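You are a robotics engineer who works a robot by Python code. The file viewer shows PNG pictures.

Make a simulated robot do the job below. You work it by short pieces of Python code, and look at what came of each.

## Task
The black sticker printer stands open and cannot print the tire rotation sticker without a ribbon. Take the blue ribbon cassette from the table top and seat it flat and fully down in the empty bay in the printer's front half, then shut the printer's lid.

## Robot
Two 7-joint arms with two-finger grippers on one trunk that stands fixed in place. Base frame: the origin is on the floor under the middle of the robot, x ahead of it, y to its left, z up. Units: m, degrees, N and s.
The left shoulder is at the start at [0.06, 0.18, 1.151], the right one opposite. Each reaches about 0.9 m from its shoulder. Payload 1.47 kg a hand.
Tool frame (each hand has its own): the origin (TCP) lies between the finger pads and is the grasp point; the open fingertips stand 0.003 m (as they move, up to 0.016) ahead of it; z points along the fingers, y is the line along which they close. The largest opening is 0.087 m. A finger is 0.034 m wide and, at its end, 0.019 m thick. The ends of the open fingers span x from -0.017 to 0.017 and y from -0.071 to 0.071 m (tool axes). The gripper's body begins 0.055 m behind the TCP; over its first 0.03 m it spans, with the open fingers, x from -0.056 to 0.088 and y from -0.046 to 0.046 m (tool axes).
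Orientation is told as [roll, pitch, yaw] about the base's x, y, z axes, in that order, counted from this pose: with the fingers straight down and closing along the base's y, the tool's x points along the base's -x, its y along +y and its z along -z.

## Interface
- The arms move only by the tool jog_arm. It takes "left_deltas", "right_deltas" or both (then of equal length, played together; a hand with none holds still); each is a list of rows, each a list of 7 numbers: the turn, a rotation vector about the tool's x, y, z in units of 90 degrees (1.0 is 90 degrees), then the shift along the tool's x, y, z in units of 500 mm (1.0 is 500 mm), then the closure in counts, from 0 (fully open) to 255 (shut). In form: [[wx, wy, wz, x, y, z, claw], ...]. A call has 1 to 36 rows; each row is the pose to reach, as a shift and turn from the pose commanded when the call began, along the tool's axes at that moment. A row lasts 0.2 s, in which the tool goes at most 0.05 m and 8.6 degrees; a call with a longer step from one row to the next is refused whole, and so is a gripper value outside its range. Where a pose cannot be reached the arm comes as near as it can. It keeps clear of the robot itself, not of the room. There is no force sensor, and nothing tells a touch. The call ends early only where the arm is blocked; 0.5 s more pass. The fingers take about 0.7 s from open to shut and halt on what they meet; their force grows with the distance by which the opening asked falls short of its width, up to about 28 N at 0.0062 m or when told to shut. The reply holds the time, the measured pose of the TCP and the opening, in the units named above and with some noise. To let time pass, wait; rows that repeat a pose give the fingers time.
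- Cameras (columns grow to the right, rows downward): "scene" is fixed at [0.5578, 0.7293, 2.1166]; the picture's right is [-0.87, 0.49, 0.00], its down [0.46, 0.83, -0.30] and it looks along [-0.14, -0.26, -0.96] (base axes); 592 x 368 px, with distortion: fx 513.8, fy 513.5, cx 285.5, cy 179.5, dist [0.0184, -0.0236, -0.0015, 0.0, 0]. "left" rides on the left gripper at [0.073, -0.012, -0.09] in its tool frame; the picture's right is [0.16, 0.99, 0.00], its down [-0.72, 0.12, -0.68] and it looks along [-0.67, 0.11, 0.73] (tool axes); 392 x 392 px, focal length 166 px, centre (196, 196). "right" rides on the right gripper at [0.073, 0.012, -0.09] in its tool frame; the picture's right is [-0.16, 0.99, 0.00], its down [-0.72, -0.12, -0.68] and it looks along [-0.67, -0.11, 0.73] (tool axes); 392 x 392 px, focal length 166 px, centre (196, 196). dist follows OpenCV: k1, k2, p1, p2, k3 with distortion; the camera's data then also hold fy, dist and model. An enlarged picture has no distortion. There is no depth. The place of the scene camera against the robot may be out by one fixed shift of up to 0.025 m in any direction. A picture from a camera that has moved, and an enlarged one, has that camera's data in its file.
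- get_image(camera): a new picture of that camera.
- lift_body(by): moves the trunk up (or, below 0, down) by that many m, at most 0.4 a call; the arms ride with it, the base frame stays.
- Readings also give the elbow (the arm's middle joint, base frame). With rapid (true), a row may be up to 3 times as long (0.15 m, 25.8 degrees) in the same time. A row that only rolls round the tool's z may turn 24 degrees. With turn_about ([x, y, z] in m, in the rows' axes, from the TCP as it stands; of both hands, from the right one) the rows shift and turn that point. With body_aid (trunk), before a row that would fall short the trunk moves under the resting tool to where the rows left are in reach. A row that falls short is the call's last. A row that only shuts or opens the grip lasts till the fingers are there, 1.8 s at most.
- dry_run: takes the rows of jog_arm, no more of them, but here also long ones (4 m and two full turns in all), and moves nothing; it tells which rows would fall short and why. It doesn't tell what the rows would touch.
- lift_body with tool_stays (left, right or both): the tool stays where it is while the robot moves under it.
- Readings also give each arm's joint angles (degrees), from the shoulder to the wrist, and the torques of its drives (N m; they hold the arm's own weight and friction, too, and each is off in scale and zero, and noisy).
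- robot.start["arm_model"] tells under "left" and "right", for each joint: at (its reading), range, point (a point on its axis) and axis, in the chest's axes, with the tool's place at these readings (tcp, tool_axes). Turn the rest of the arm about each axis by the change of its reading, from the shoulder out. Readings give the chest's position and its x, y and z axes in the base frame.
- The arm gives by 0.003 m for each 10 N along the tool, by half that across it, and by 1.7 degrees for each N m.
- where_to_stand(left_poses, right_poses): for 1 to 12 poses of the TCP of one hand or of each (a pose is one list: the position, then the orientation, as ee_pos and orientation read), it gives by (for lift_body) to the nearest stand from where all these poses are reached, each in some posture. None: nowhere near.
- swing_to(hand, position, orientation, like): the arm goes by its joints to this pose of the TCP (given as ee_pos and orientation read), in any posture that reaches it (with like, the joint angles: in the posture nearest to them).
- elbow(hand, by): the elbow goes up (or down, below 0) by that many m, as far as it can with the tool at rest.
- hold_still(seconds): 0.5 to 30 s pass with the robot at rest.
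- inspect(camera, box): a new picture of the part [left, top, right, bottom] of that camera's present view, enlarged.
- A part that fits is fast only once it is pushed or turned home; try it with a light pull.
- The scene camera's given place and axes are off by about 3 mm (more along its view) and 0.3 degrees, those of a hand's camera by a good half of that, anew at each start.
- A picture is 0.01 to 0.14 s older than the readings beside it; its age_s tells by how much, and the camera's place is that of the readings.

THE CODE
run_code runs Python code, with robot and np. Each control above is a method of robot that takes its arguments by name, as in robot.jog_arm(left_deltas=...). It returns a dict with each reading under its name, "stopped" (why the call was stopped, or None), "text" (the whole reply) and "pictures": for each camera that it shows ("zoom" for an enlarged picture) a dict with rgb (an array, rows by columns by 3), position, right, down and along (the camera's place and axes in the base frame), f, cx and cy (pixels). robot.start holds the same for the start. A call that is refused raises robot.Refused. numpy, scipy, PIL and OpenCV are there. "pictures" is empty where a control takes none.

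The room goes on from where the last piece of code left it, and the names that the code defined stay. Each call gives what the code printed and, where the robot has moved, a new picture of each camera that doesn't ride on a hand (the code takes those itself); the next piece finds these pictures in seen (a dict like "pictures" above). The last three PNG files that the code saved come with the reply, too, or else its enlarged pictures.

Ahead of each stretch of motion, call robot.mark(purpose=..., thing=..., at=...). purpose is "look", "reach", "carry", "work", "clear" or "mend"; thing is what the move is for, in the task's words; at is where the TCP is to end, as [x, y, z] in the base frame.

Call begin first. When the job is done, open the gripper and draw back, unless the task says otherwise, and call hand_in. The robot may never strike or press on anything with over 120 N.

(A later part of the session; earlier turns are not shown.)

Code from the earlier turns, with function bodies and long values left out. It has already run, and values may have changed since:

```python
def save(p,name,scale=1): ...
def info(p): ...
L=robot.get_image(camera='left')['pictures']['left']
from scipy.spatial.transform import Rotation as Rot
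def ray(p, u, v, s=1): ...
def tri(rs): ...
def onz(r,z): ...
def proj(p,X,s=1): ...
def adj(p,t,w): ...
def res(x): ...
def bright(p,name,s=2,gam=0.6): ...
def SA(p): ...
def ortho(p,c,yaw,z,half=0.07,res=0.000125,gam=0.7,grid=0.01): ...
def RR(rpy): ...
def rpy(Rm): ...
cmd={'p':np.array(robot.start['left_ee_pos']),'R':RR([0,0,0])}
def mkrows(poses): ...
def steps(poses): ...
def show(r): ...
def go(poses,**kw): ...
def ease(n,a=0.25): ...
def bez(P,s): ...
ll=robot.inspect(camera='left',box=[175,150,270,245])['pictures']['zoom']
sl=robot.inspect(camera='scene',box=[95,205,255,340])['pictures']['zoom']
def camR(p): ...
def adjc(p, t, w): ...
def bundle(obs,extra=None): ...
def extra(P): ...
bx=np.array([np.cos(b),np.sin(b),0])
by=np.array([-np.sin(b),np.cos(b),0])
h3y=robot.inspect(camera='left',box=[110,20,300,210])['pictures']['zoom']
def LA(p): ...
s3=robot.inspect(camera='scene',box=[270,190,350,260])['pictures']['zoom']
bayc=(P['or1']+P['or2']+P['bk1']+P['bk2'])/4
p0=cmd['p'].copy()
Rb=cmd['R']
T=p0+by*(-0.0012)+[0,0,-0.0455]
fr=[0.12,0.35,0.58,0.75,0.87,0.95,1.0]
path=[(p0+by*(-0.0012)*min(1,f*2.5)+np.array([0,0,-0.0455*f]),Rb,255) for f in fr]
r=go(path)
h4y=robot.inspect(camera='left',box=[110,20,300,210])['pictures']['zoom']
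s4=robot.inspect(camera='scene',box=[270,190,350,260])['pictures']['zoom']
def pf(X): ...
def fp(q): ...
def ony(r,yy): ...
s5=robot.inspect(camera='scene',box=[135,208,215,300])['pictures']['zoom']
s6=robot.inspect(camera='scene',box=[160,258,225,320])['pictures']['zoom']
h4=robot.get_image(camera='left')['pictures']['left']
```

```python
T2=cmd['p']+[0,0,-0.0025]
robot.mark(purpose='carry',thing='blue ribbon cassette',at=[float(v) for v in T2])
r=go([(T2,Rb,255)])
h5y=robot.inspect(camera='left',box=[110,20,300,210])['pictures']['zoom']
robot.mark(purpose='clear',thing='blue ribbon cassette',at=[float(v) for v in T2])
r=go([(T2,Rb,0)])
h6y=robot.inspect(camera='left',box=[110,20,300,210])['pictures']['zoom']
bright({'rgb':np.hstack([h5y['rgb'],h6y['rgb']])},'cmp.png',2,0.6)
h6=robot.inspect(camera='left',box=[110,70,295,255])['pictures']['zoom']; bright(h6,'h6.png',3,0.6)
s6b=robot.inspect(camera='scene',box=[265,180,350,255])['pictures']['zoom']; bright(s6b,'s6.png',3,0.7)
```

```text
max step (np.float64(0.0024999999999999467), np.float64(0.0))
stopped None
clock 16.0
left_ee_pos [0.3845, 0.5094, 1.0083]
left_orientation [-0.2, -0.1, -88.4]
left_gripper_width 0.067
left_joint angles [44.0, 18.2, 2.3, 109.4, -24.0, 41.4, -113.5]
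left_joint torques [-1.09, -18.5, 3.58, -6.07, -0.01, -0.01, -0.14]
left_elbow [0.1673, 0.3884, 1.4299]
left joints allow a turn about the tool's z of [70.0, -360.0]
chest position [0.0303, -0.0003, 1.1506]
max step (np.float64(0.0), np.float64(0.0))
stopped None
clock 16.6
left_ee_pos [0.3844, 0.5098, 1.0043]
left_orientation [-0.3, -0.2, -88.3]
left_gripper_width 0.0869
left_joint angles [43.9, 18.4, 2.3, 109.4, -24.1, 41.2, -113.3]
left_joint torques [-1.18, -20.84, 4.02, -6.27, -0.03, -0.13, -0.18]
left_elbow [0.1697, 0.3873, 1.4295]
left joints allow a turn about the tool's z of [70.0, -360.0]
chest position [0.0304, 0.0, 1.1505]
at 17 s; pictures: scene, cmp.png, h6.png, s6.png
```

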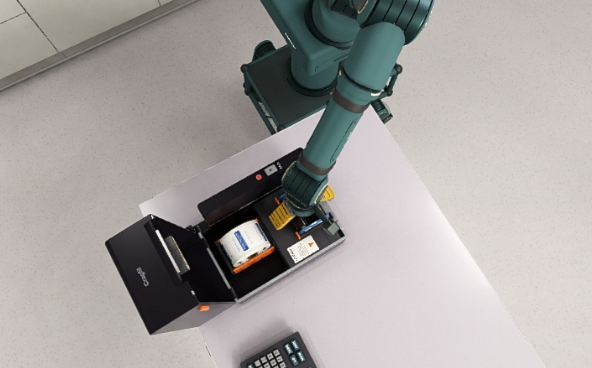

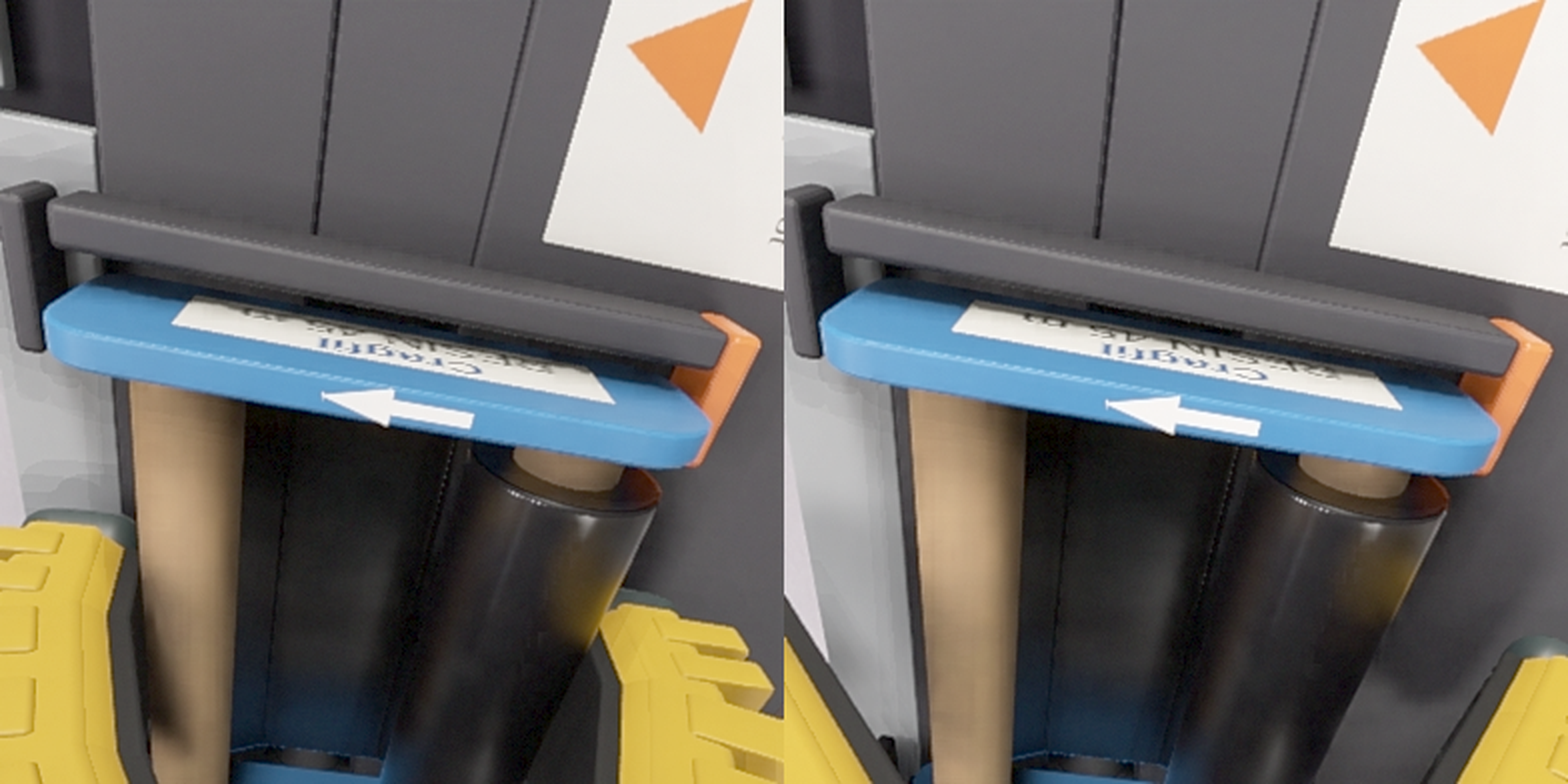

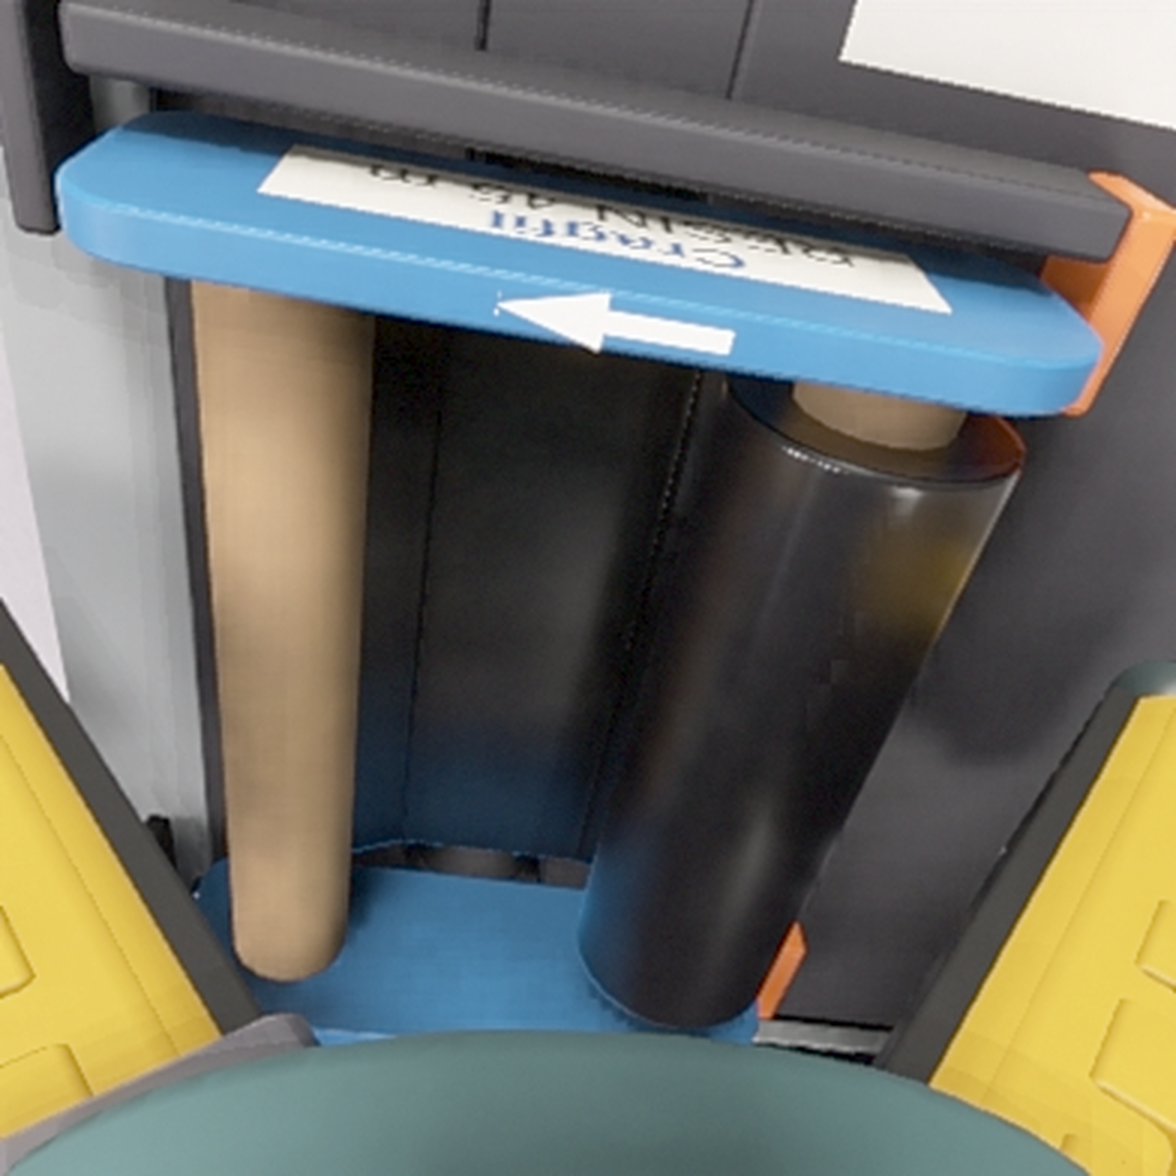

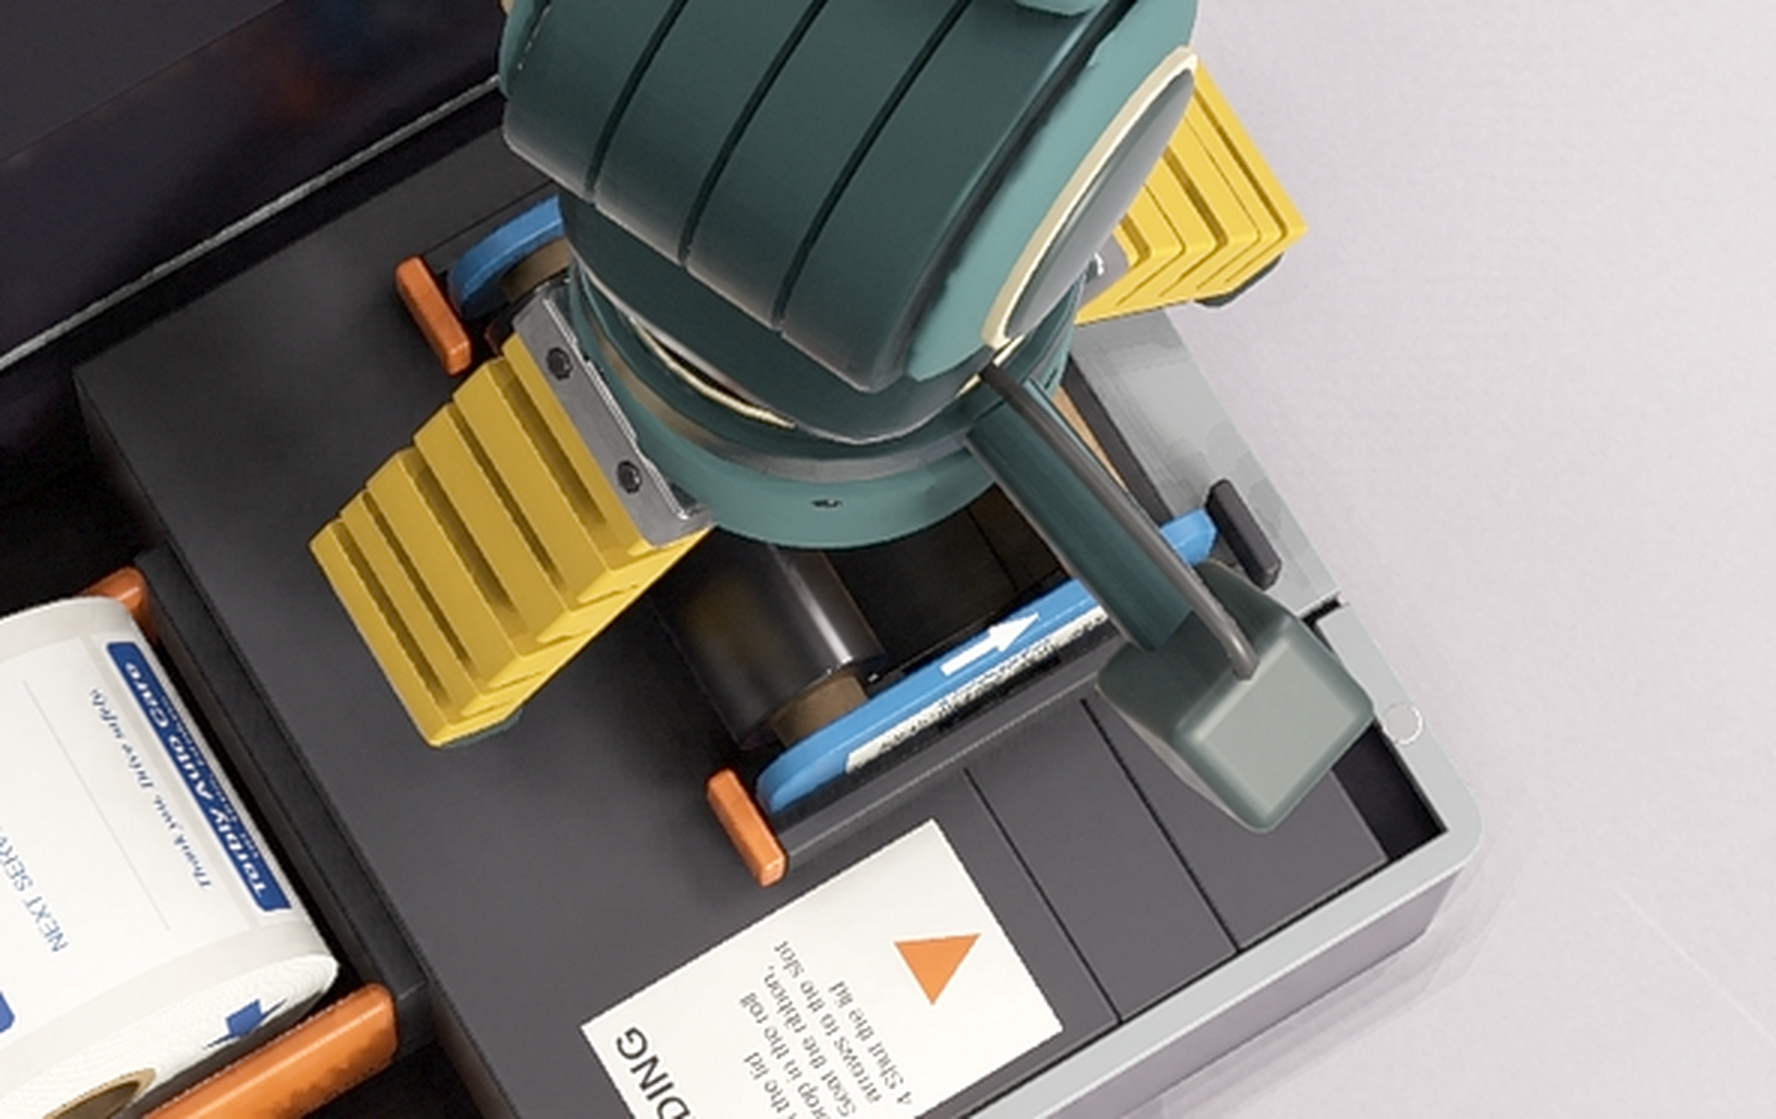

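```python
HX,HZ=0.227,0.991
def lid(th,a,h,y):
    t=np.radians(th); return fp([HX-a*np.cos(t)+h*np.sin(t),y,HZ+a*np.sin(t)+h*np.cos(t)])
def Rl(th):
    t=np.radians(th); z=bx*np.sin(t)+np.array([0,0,np.cos(t)]); return np.array([by,np.cross(z,by),z]).T
print(rpy(Rl(180)),rpy(Rl(98.4)))
TH0=98.4; YG=0.066
pre=lid(TH0,0.277,-0.038,YG); gp=lid(TH0,0.277,0.008,YG); print(pre,gp)
p0=cmd['p'].copy()
ctrl=[p0,p0+[0,0,0.11],p0+[0.0,0.02,0.2],pre+[-0.09,0,0.012],pre]
def along_bez(ctrl,ss):
    tt=np.linspace(0,1,500); pts=np.array([bez(ctrl,t) for t in tt]); al=np.r_[0,np.cumsum(np.linalg.norm(np.diff(pts,axis=0),axis=1))]
    return [bez(ctrl,np.interp(s*al[-1],al,tt)) for s in ss]
N=16; pts=along_bez(ctrl,ease(N,0.25)); sr=np.r_[np.zeros(3),ease(12,0.2),1]; sc=np.clip((np.arange(N)-4)/7,0,1)
up=[(p,Rl(180+(TH0-180)*q),135*c) for p,q,c in zip(pts,sr,sc)]
for c in up: print(pf(c[0]),int(c[2]))
print(steps(up))
test=up+[(gp,Rl(TH0),135)]+[(lid(t,0.277,0.008,YG),Rl(t),255) for t in np.arange(90,25,-5)]
print(robot.dry_run(left_deltas=mkrows(test))['text'])
# finger geometry in tool frame
Rt=RR(robot.start['left_orientation']);pt=np.array(robot.start['left_ee_pos'])
for uv in [(193,298),(300,462),(578,352),(500,475),(98,318),(133,533),(655,388),(643,565)]:
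    o,d=ray(LA(L),*uv,2); o=Rt.T@(o-pt); d=Rt.T@d; print(uv,o+d*(0.017-o[0])/d[0])
```

```text
[  0.    0.  -88.4] [ 81.6   0.  -88.4]
[0.6093 0.5848 1.2706] [0.6547 0.586  1.2639]
[ 0.0028 -0.0041  1.0111] 0
[ 0.0029 -0.0038  1.0284] 0
[ 0.0036 -0.0025  1.0541] 0
[0.0062 0.0004 1.0843] 0
[0.0119 0.005  1.1146] 0
[0.0214 0.0111 1.1437] 19
[0.0351 0.0184 1.1707] 38
[0.0528 0.0265 1.1951] 57
[0.0739 0.0348 1.2164] 77
[0.0979 0.0431 1.2346] 96
[0.1242 0.0507 1.2496] 115
[0.1524 0.0575 1.2611] 135
[0.1813 0.0627 1.2687] 135
[0.2067 0.0654 1.2716] 135
[0.2239 0.0661 1.2712] 135
[0.2299 0.066  1.2706] 135
(np.float64(0.031192205635413615), np.float64(7.956495923725848))
every row is in reach
(193, 298) [ 0.017  -0.0565 -0.0052]
(300, 462) [ 0.017  -0.0177 -0.0548]
(578, 352) [ 0.017   0.057  -0.0057]
(500, 475) [ 0.017   0.0196 -0.0536]
(98, 318) [ 0.017  -0.0717 -0.0199]
(133, 533) [ 0.017  -0.0377 -0.0688]
(655, 388) [ 0.017   0.0746 -0.0193]
(643, 565) [ 0.017   0.0406 -0.0687]
at 17 s; pictures: scene
```

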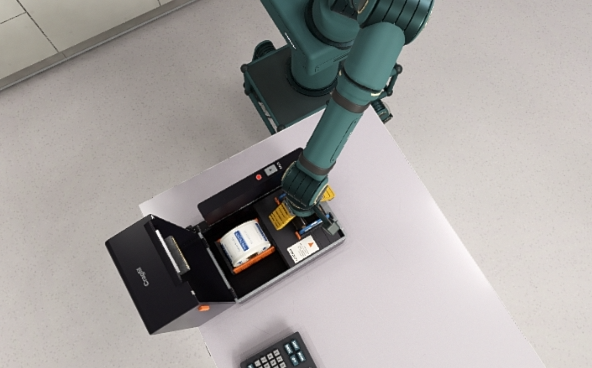

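```python
robot.mark(purpose='reach',thing="printer's lid",at=[float(v) for v in gp])
r=go(up)
h7=robot.get_image(camera='left')['pictures']['left']; bright(h7,'h7.png',3,0.55); print(info(h7))
uv=proj(LA(h7),lid(TH0,0.277,0,0.05)); print(uv)
h7z=robot.inspect(camera='left',box=[120,60,290,230])['pictures']['zoom']; bright(h7z,'h7z.png',3,0.5)
s7=robot.inspect(camera='scene',box=[135,200,355,330])['pictures']['zoom']; bright(s7,'s7.png',3,0.6)
```

```text
max step (np.float64(0.031192205635413615), np.float64(7.956495923725848))
stopped None
clock 21.0
left_ee_pos [0.6096, 0.5854, 1.2708]
left_orientation [81.7, 0.1, -88.5]
left_gripper_width 0.0424
left_joint angles [91.4, 40.5, 80.5, 87.6, 22.5, 6.6, -173.5]
left_joint torques [-1.13, -22.14, 14.13, -5.32, 0.05, -0.33, -0.16]
left_elbow [0.0909, 0.5002, 1.3246]
left joints allow a turn about the tool's z of [80.0, -360.0]
chest position [0.0305, -0.0001, 1.1509]
{'position': array([0.5181, 0.6571, 1.2723]), 'right': array([0.1389, 0.159 , 0.9775]), 'down': array([-0.6372, -0.7412,  0.2111]), 'along': array([ 0.758 , -0.6522, -0.0017]), 'f': 165.6, 'cx': 196.0, 'cy': 196.0, 'age_s': 0.036}
[193.1817 171.8841]
at 21 s; pictures: scene, h7.png, h7z.png, s7.png
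```

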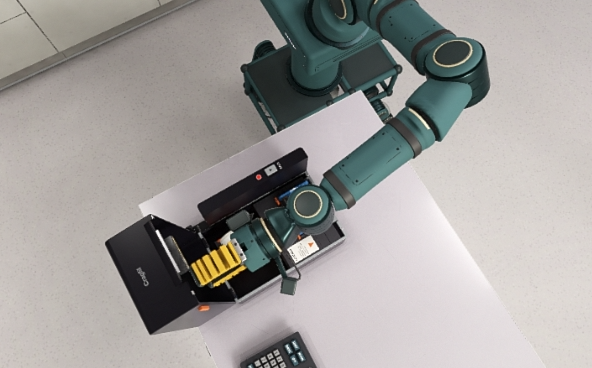

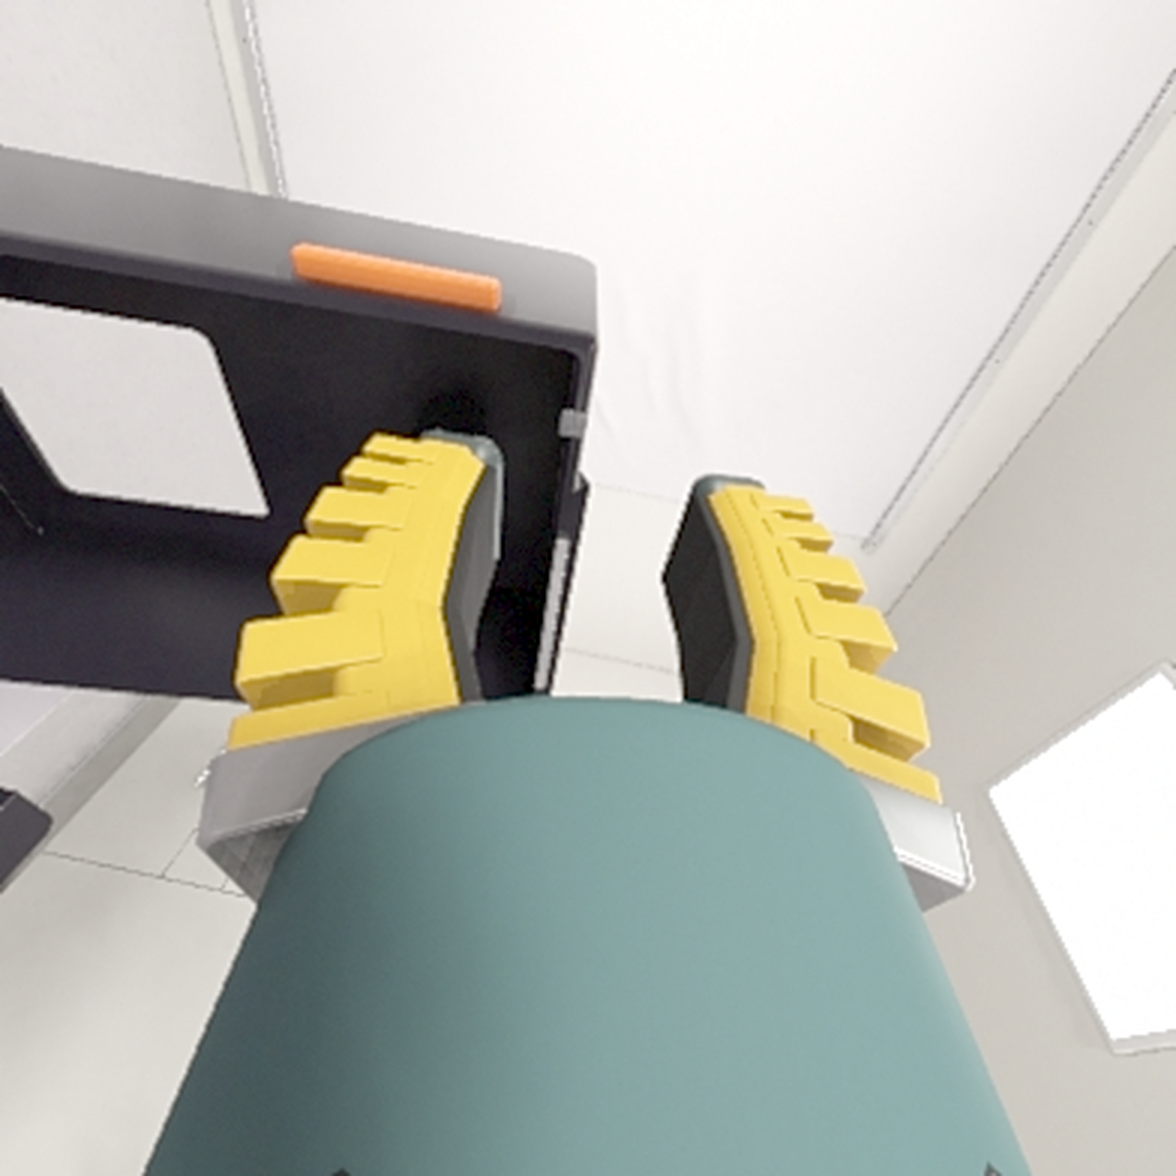

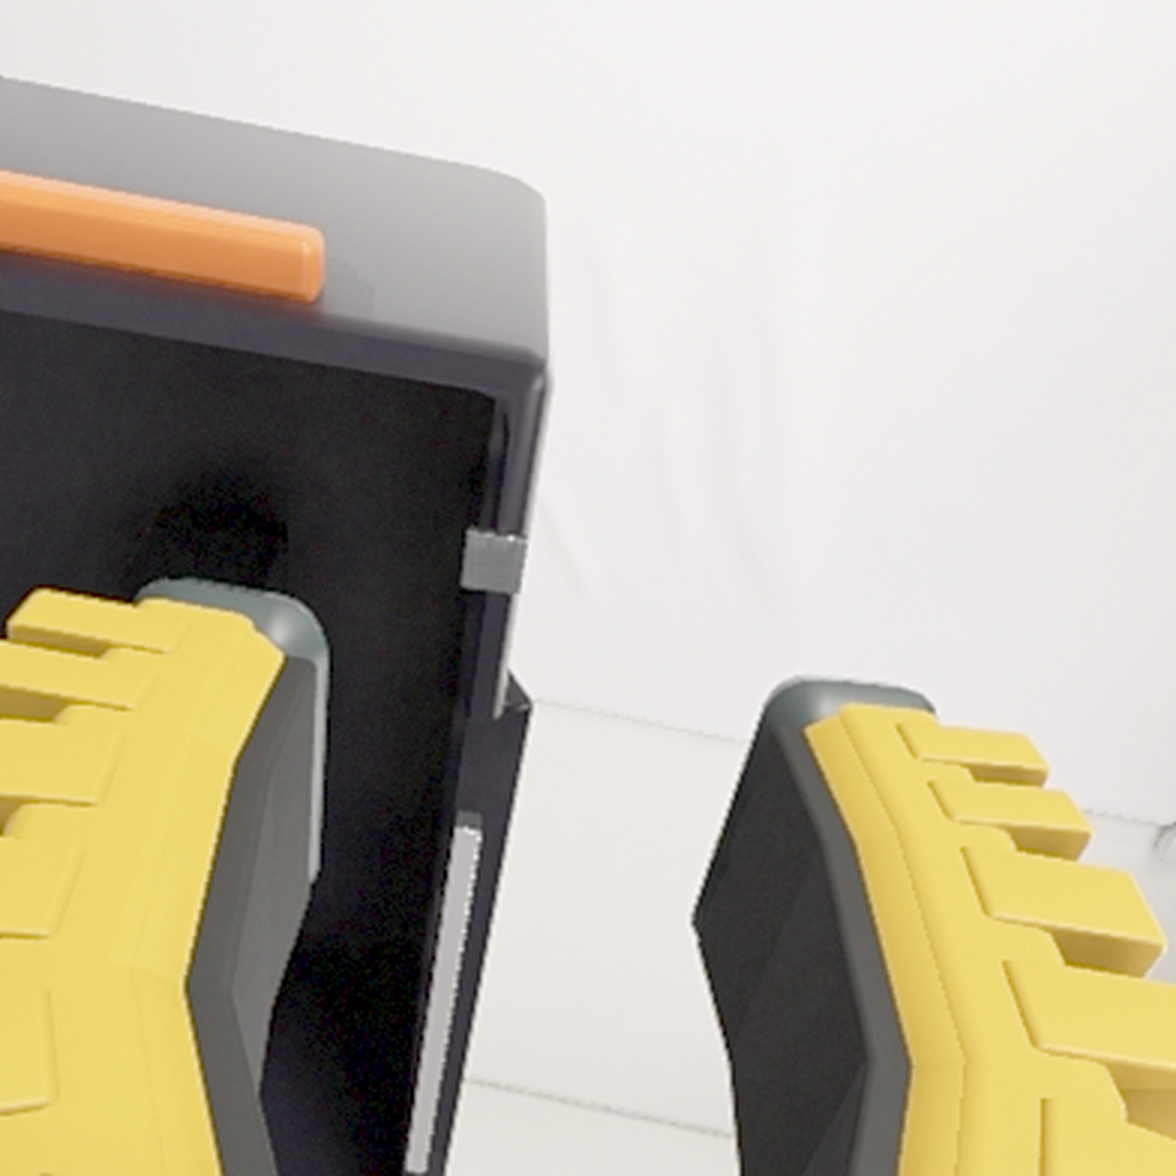

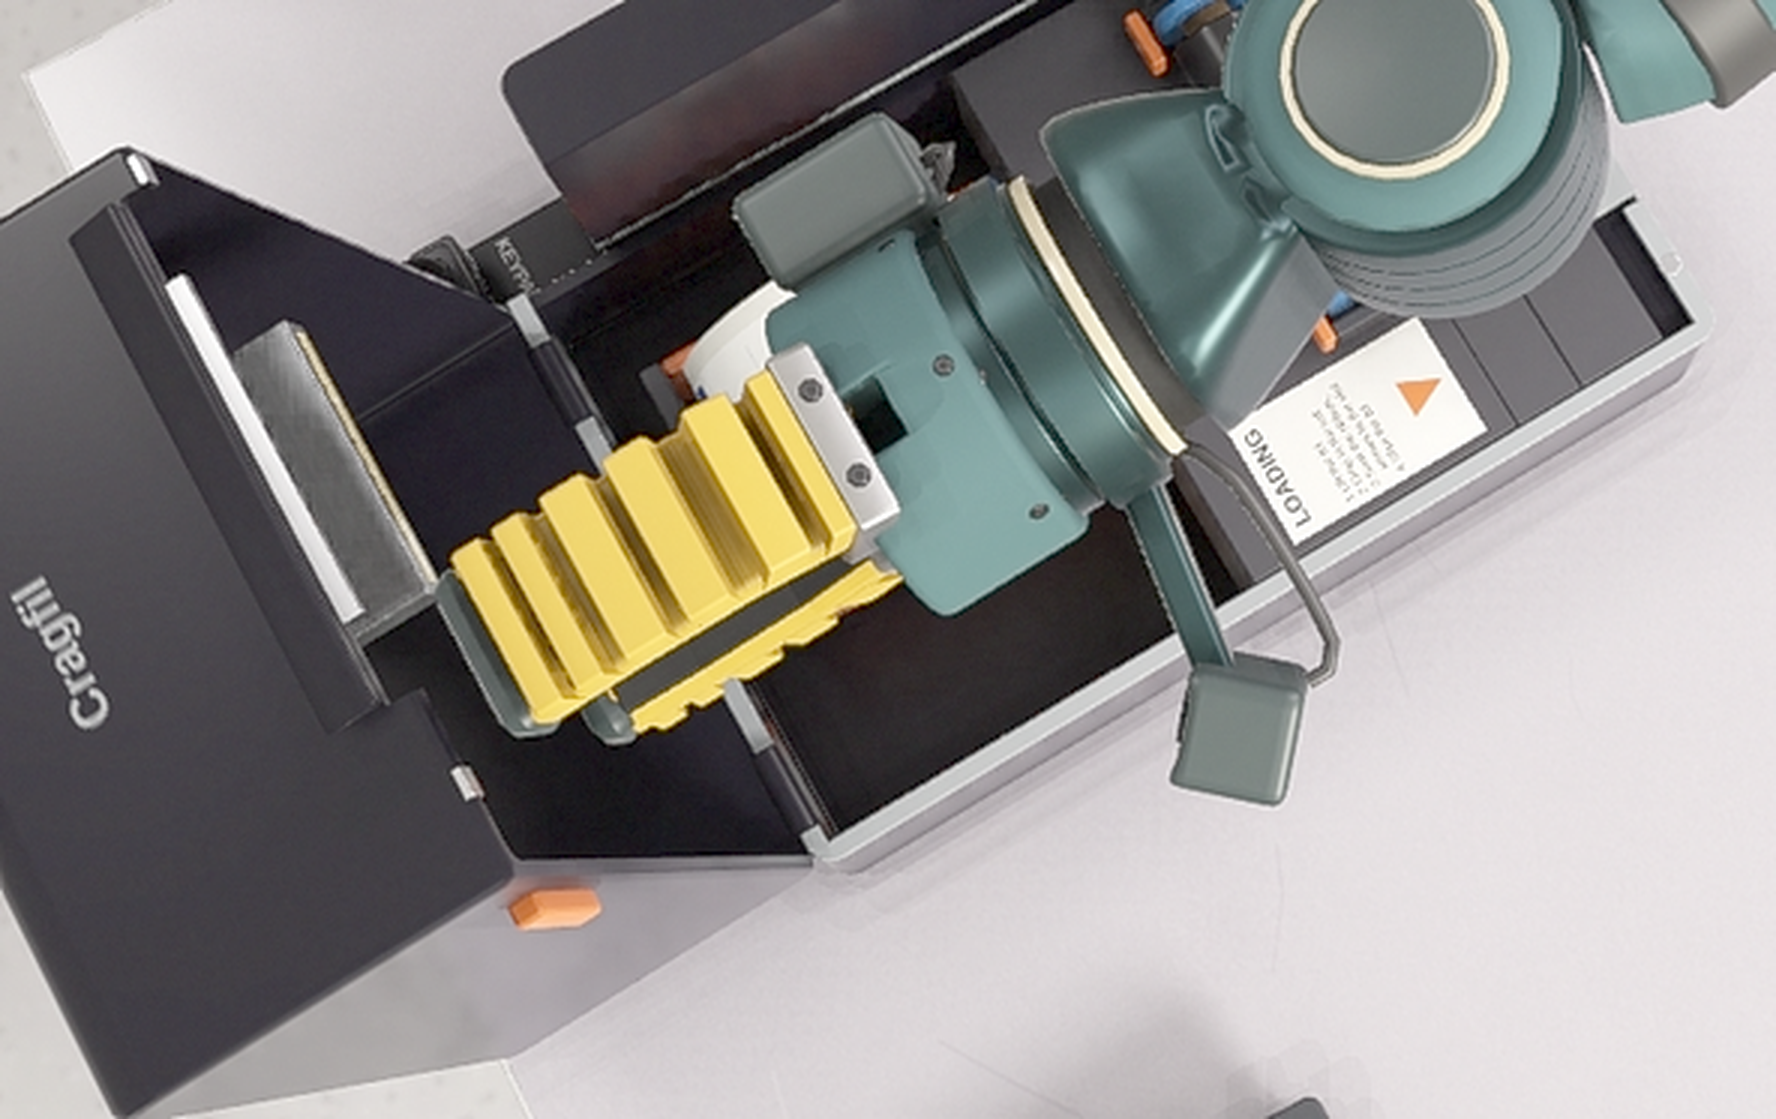

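```python
def inlid(X,th):
    q=pf(X); t=np.radians(th); dx,dz=q[0]-HX,q[2]-HZ
    return np.array([-dx*np.cos(t)+dz*np.sin(t),dx*np.sin(t)+dz*np.cos(t),q[1]])
for n,a_,b_ in [('mag',(473,781),(494,562)),('blade',(362,613),(470,828)),('lip',(372,701),(528,707))]:
    X,e=tri([ray(SA(s7),*a_,3),ray(LA(h7z),*b_,3)]); print(n,pf(X),inlid(X,TH0),e[0])
for uv in [(0,310),(480,392),(0,270),(540,360)]:
    o,d=ray(LA(h7z),*uv,3); yy=0.096 if uv[1] in(310,392) else 0.101
    print(uv,inlid(fp(ony((o,d),yy)),TH0))
for uv in [(0,253),(560,350)]:
    print(uv,inlid(fp(ony(ray(LA(h7),*uv,3),0.096)),TH0))
test=[(gp,Rl(TH0),135)]+[(lid(t,0.277,0.008,YG),Rl(t),255) for t in np.arange(95,25,-4)]
d=robot.dry_run(left_deltas=mkrows(test));print(d['text'],d.keys())
```

```text
mag [0.2672 0.079  1.2593] [0.2713 0.0006 0.079 ] [-0.0001 -0.0003  0.    ]
blade [0.2707 0.0383 1.2609] [0.2734 0.0038 0.0383] [-0.0003 -0.0004  0.0001]
lip [0.2765 0.0558 1.2657] [0.2789 0.0088 0.0558] [-0.0002 -0.0004  0.    ]
(0, 310) [0.2179 0.0038 0.096 ]
(480, 392) [0.2674 0.003  0.096 ]
(0, 270) [ 0.2201 -0.0006  0.101 ]
(540, 360) [ 0.273  -0.0002  0.101 ]
(0, 253) [0.1403 0.0055 0.096 ]
(560, 350) [0.2652 0.0023 0.096 ]
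every row is in reach dict_keys(['stopped', 'text', 'every row is in reach', 'pictures'])
at 21 s; pictures: scene
```

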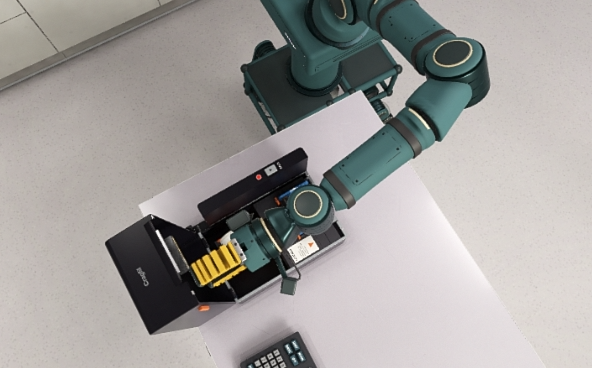

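```python
YG=0.0728
gp=lid(TH0,0.2715,0.008,YG); mid=lid(TH0,0.2715,-0.015,YG)
robot.mark(purpose='reach',thing="printer's lid",at=[float(v) for v in gp])
path=[(p,Rl(TH0),135) for p in along_bez([cmd['p'],mid,gp],ease(5,0.35))]+[(gp,Rl(TH0),255)]
r=go(path)
h8=robot.get_image(camera='left')['pictures']['left']; bright(h8,'h8.png',3,0.55)
```

```text
max step (np.float64(0.012624572371498236), np.float64(0.0))
stopped None
clock 23.3
left_ee_pos [0.6521, 0.5946, 1.261]
left_orientation [81.8, 0.1, -88.5]
left_gripper_width 0.0
left_joint angles [81.0, 44.1, 74.3, 78.2, 8.1, 7.9, -161.1]
left_joint torques [-1.75, -22.82, 11.42, -4.41, -0.01, -0.29, -0.14]
left_elbow [0.1381, 0.5029, 1.3053]
left joints allow a turn about the tool's z of [70.0, -360.0]
chest position [0.03, -0.0004, 1.1502]
at 23 s; pictures: scene, h8.png
```

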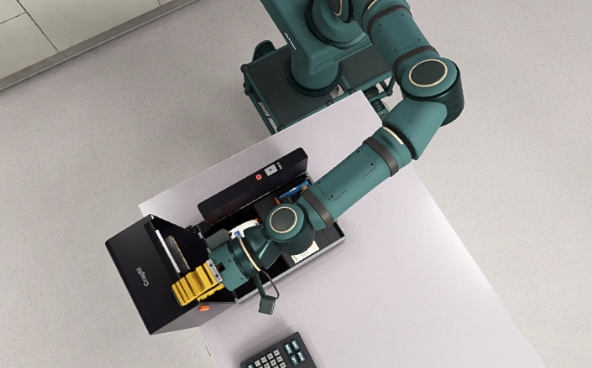

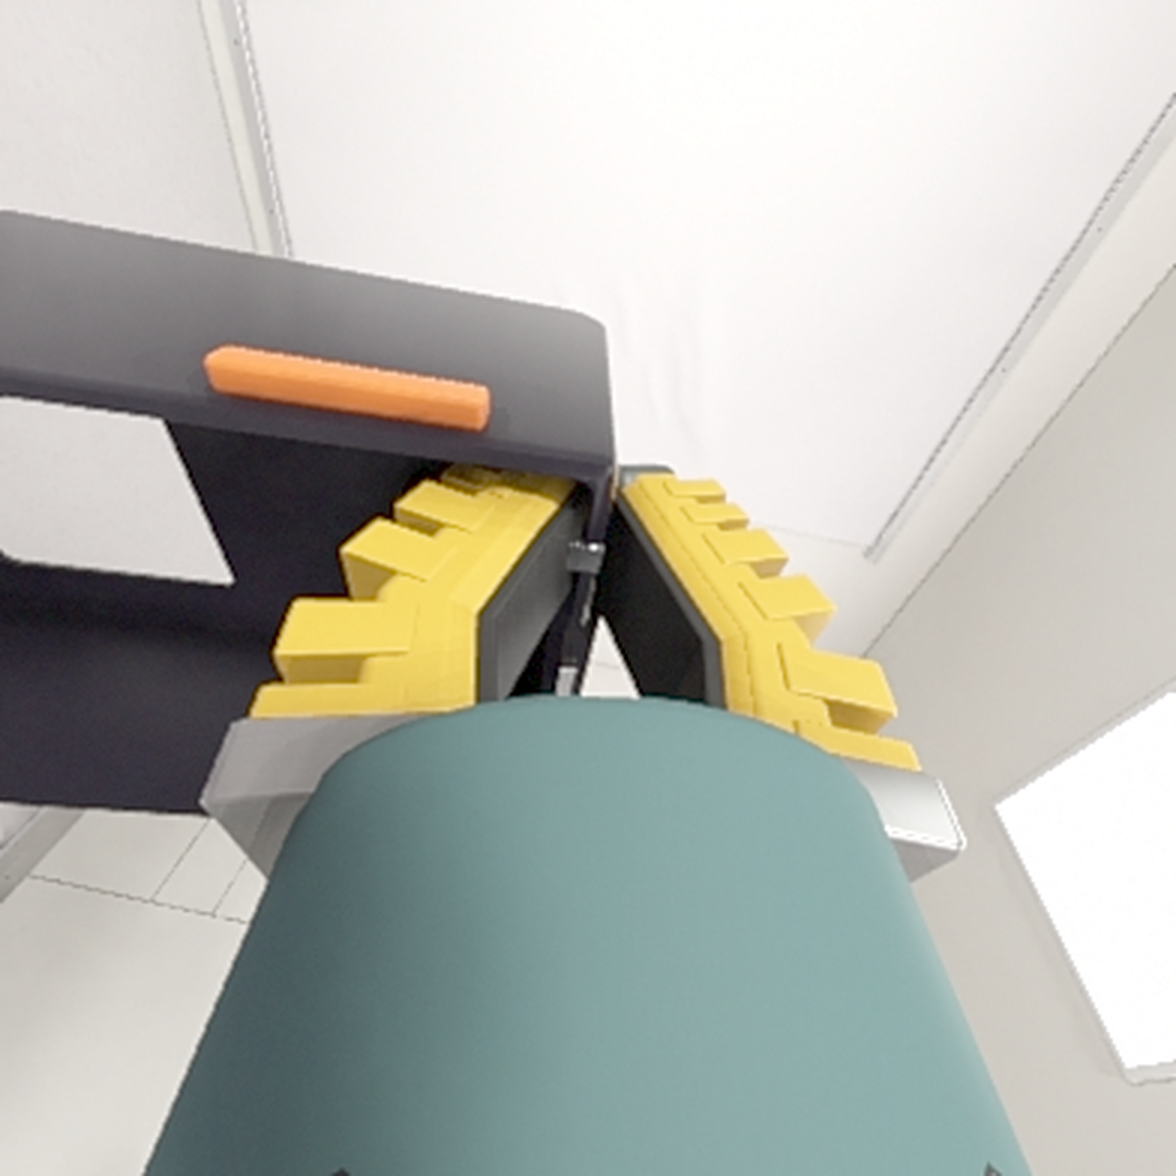

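```python
def toolpt(p,r,uv,s,xx=0.017):
    Rt=RR(r['left_orientation']);pt=np.array(r['left_ee_pos'])
    o,d=ray(LA(p),*uv,s); o=Rt.T@(o-pt); d=Rt.T@d; return o+d*(xx-o[0])/d[0]
for uv in [(575,487),(480,613),(625,495),(720,640),(665,468),(725,490),(835,608),(893,700),(960,845)]: print(uv,toolpt(h8,r,uv,3))
HX,HZ=0.226,0.989
tipw=cmd['p']+cmd['R'][:,2]*0.012
a0,h0,_=inlid(tipw,TH0); print(a0,h0)
TH1=44
pull=[]
for s in ease(13,0.25):
    t=TH0+(TH1-TH0)*s; Rm=Rl(t+13*s); pull.append((lid(t,a0,h0,YG)-Rm[:,2]*0.012,Rm,255))
for c in pull: print(pf(c[0]),pf(c[0]-0.192*c[1][:,2]))
print(steps(pull)); print(robot.dry_run(left_deltas=mkrows(pull))['text'])
```

```text
(575, 487) [ 0.017  -0.007  -0.0024]
(480, 613) [ 0.017  -0.0196 -0.039 ]
(625, 495) [ 0.017   0.003  -0.0028]
(720, 640) [ 0.017   0.0154 -0.0391]
(665, 468) [0.017  0.0127 0.0106]
(725, 490) [0.017  0.0253 0.0048]
(835, 608) [ 0.017   0.0374 -0.029 ]
(893, 700) [ 0.017   0.0391 -0.047 ]
(960, 845) [ 0.017   0.0379 -0.0663]
0.2736246276944884 0.020697106275838248
[0.2688 0.0728 1.2595] [0.0785 0.0728 1.2844]
[0.2529 0.0728 1.2617] [0.0616 0.0728 1.2781]
[0.2303 0.0728 1.2632] [0.0383 0.0728 1.2676]
[0.2058 0.0728 1.2627] [0.014  0.0728 1.2541]
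[0.1815 0.0728 1.2601] [-0.0093  0.0728  1.2385]
[0.1575 0.0728 1.2553] [-0.0314  0.0728  1.2208]
[0.1339 0.0728 1.2484] [-0.0522  0.0728  1.2011]
[0.1111 0.0728 1.2394] [-0.0714  0.0728  1.1796]
[0.0891 0.0728 1.2284] [-0.0888  0.0728  1.1563]
[0.0682 0.0728 1.2155] [-0.1044  0.0728  1.1315]
[0.05   0.0728 1.2019] [-0.1171  0.0728  1.1073]
[0.0377 0.0728 1.1914] [-0.1249  0.0728  1.0894]
[0.0335 0.0728 1.1874] [-0.1275  0.0728  1.0829]
(np.float64(0.024563851199932794), np.float64(3.8916997792996657))
every row is in reach
at 23 s; pictures: scene
```

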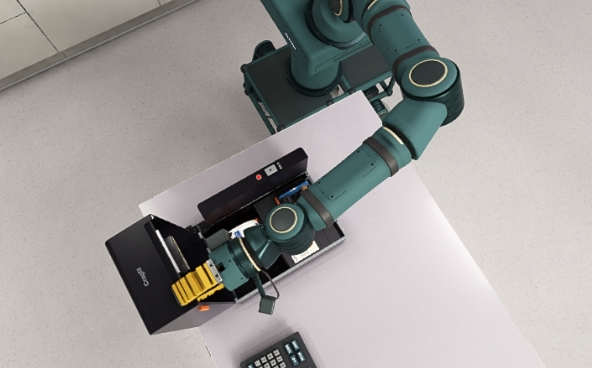

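```python
pull=[]
for s in ease(13,0.25):
    t=TH0+(TH1-TH0)*s; Rm=Rl(t+12*s); pull.append((lid(t,a0,h0,YG)-Rm[:,2]*0.012,Rm,255))
robot.mark(purpose='work',thing="printer's lid",at=[float(v) for v in pull[-1][0]])
r=go(pull); r9=r
h9=robot.get_image(camera='left')['pictures']['left']; bright(h9,'h9.png',3,0.55)
s9=robot.inspect(camera='scene',box=[150,130,400,330])['pictures']['zoom']; bright(s9,'s9.png',2,0.6)
```

```text
max step (np.float64(0.024555212013362405), np.float64(3.985702189427666))
stopped stopped in row 13 (left hand): the arm was blocked; the commanded pose is now the measured one
clock 26.3
left_ee_pos [0.4257, 0.5886, 1.1994]
left_orientation [121.1, 0.3, -88.2]
left_gripper_width 0.0
left_joint angles [104.4, 112.6, 126.0, 112.0, -49.9, 15.9, -157.0]
left_joint torques [-2.67, -11.53, 9.43, 4.66, 0.2, -1.43, -0.21]
left_elbow [0.0043, 0.4592, 0.9222]
left joints allow a turn about the tool's z of [30.0, -360.0]
chest position [0.03, -0.0001, 1.15]
at 26 s; pictures: scene, h9.png, s9.png
```

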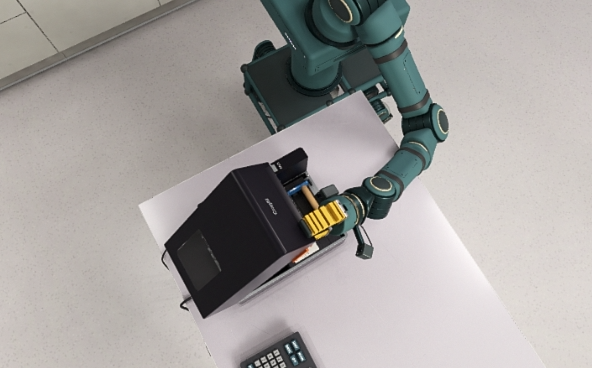

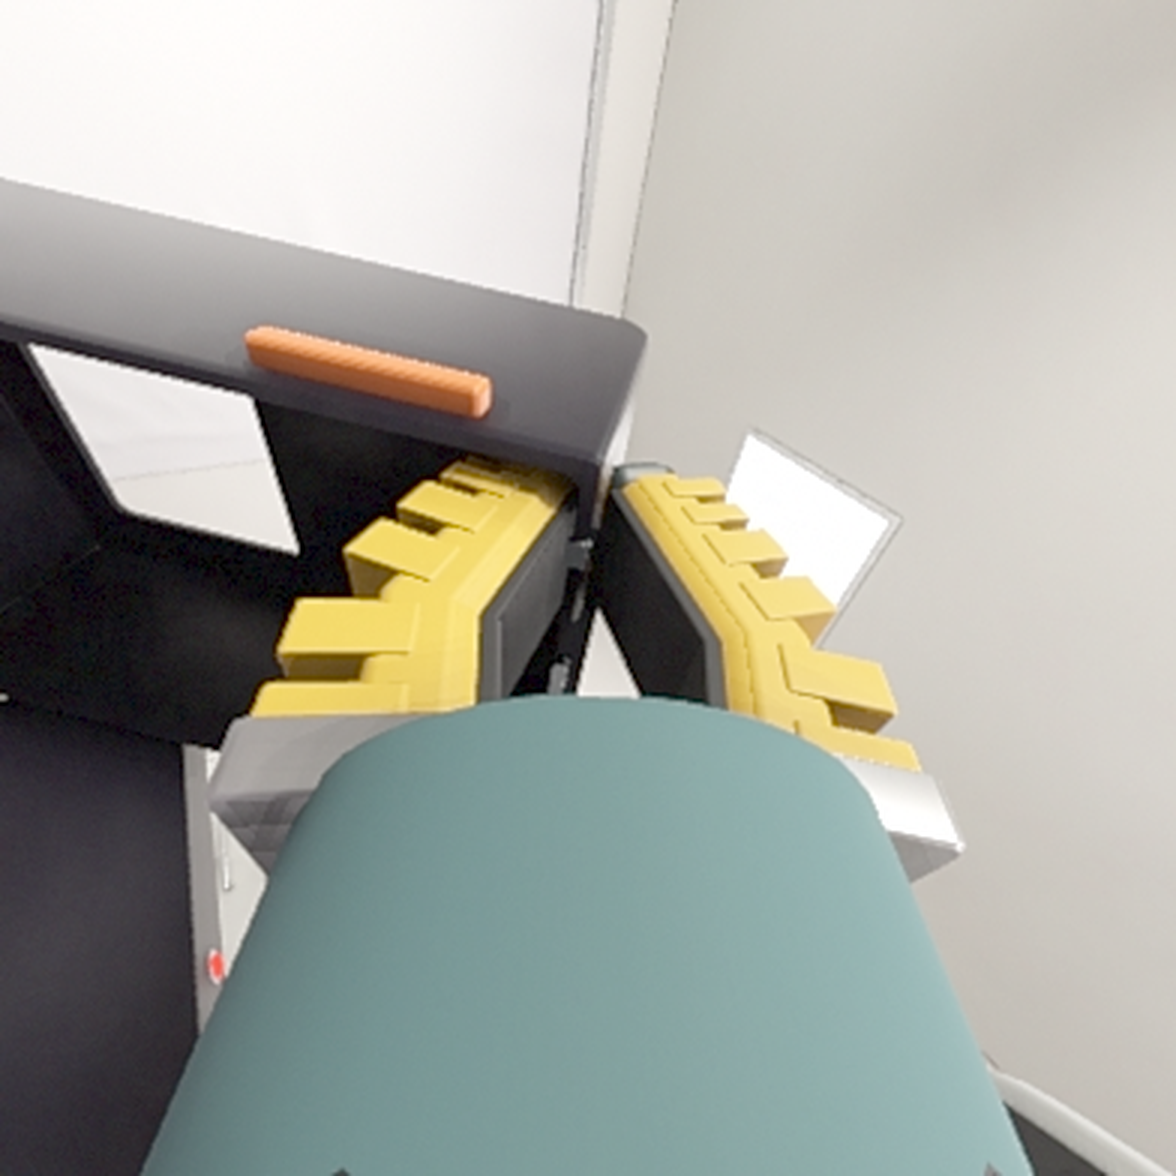

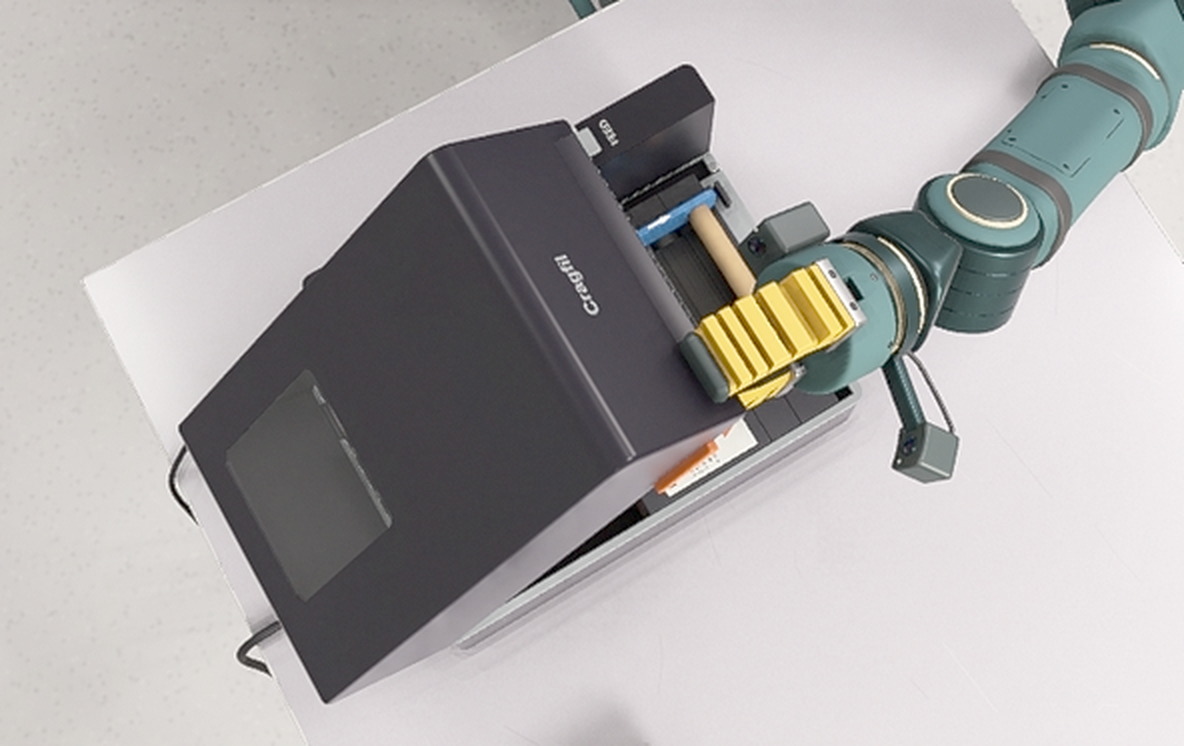

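```python
print(r9['text'])
cmd['p']=np.array(r9['left_ee_pos']);cmd['R']=RR(r9['left_orientation'])
s10=robot.inspect(camera='scene',box=[345,70,470,200])['pictures']['zoom']; bright(s10,'s10.png',3,0.7)
R2=robot.get_image(camera='right')['pictures']['right']; bright(R2,'R2.png',2,0.7)
S=robot.start['pictures']['scene']
for uv in [(362,91),(430,192),(500,295),(545,366)]: print(onz(ray(SA(S),*uv),0.923))
am=robot.start['arm_model']['left']
def fk(q,chest=(0.0303,0,1.1505)):
    pts=[np.array(p) for p in am['point']]+[np.array(am['tcp'])]; ax=[np.array(a)/np.linalg.norm(a) for a in am['axis']]; Rt=np.array(am['tool_axes']).T
    for i in range(7):
        M=Rot.from_rotvec(ax[i]*np.radians(q[i]-am['at'][i])).as_matrix(); o=pts[i].copy()
        for j in range(i+1,8): pts[j]=o+M@(pts[j]-o)
        for j in range(i+1,7): ax[j]=M@ax[j]
        Rt=M@Rt
    return np.array(pts)+chest,Rt
print(fk(r9['left_joint angles'])[0])
```

```text
clock: 26.3
left_ee_pos: [0.4257, 0.5886, 1.1994]
left_orientation: [121.1, 0.3, -88.2]
left_gripper_width: 0.0
left_joint angles: [104.4, 112.6, 126.0, 112.0, -49.9, 15.9, -157.0]
left_joint torques: [-2.67, -11.53, 9.43, 4.66, 0.2, -1.43, -0.21]
left_elbow: [0.0043, 0.4592, 0.9222]
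right_ee_pos: [0.3925, 0.0217, 1.3961]
right_orientation: [-0.1, 0.0, 0.0]
right_gripper_width: 0.0867
right_joint angles: [-31.4, 16.8, 18.8, 79.9, -18.3, 99.6, 49.5]
right_joint torques: [-3.08, -11.46, 3.39, -5.97, 0.2, 0.04, -0.22]
right_elbow: [0.1693, -0.2176, 1.4948]
left joints allow a turn about the tool's z of: [30.0, -360.0]
trunk travel left (down, up): [-0.149, 0.081]
chest position: [0.03, -0.0001, 1.15]
chest axes: [[1.0, 0.0, 0.0003], [0.0, 1.0, -0.0001], [-0.0003, 0.0001, 1.0]]
stopped in row 13 (left hand): the arm was blocked; the commanded pose is now the measured one
[0.0892 0.3026 0.923 ]
[0.0877 0.6089 0.923 ]
[0.085 0.886 0.923]
[0.0895 1.0554 0.923 ]
[[0.0603 0.1229 0.9949]
 [0.0603 0.1797 1.1505]
 [0.0352 0.2571 1.0776]
 [0.0041 0.4593 0.9212]
 [0.088  0.5214 0.9664]
 [0.2618 0.5838 1.1011]
 [0.3218 0.5855 1.1372]
 [0.4266 0.5885 1.2003]]
at 26 s; pictures: s10.png, R2.png
```

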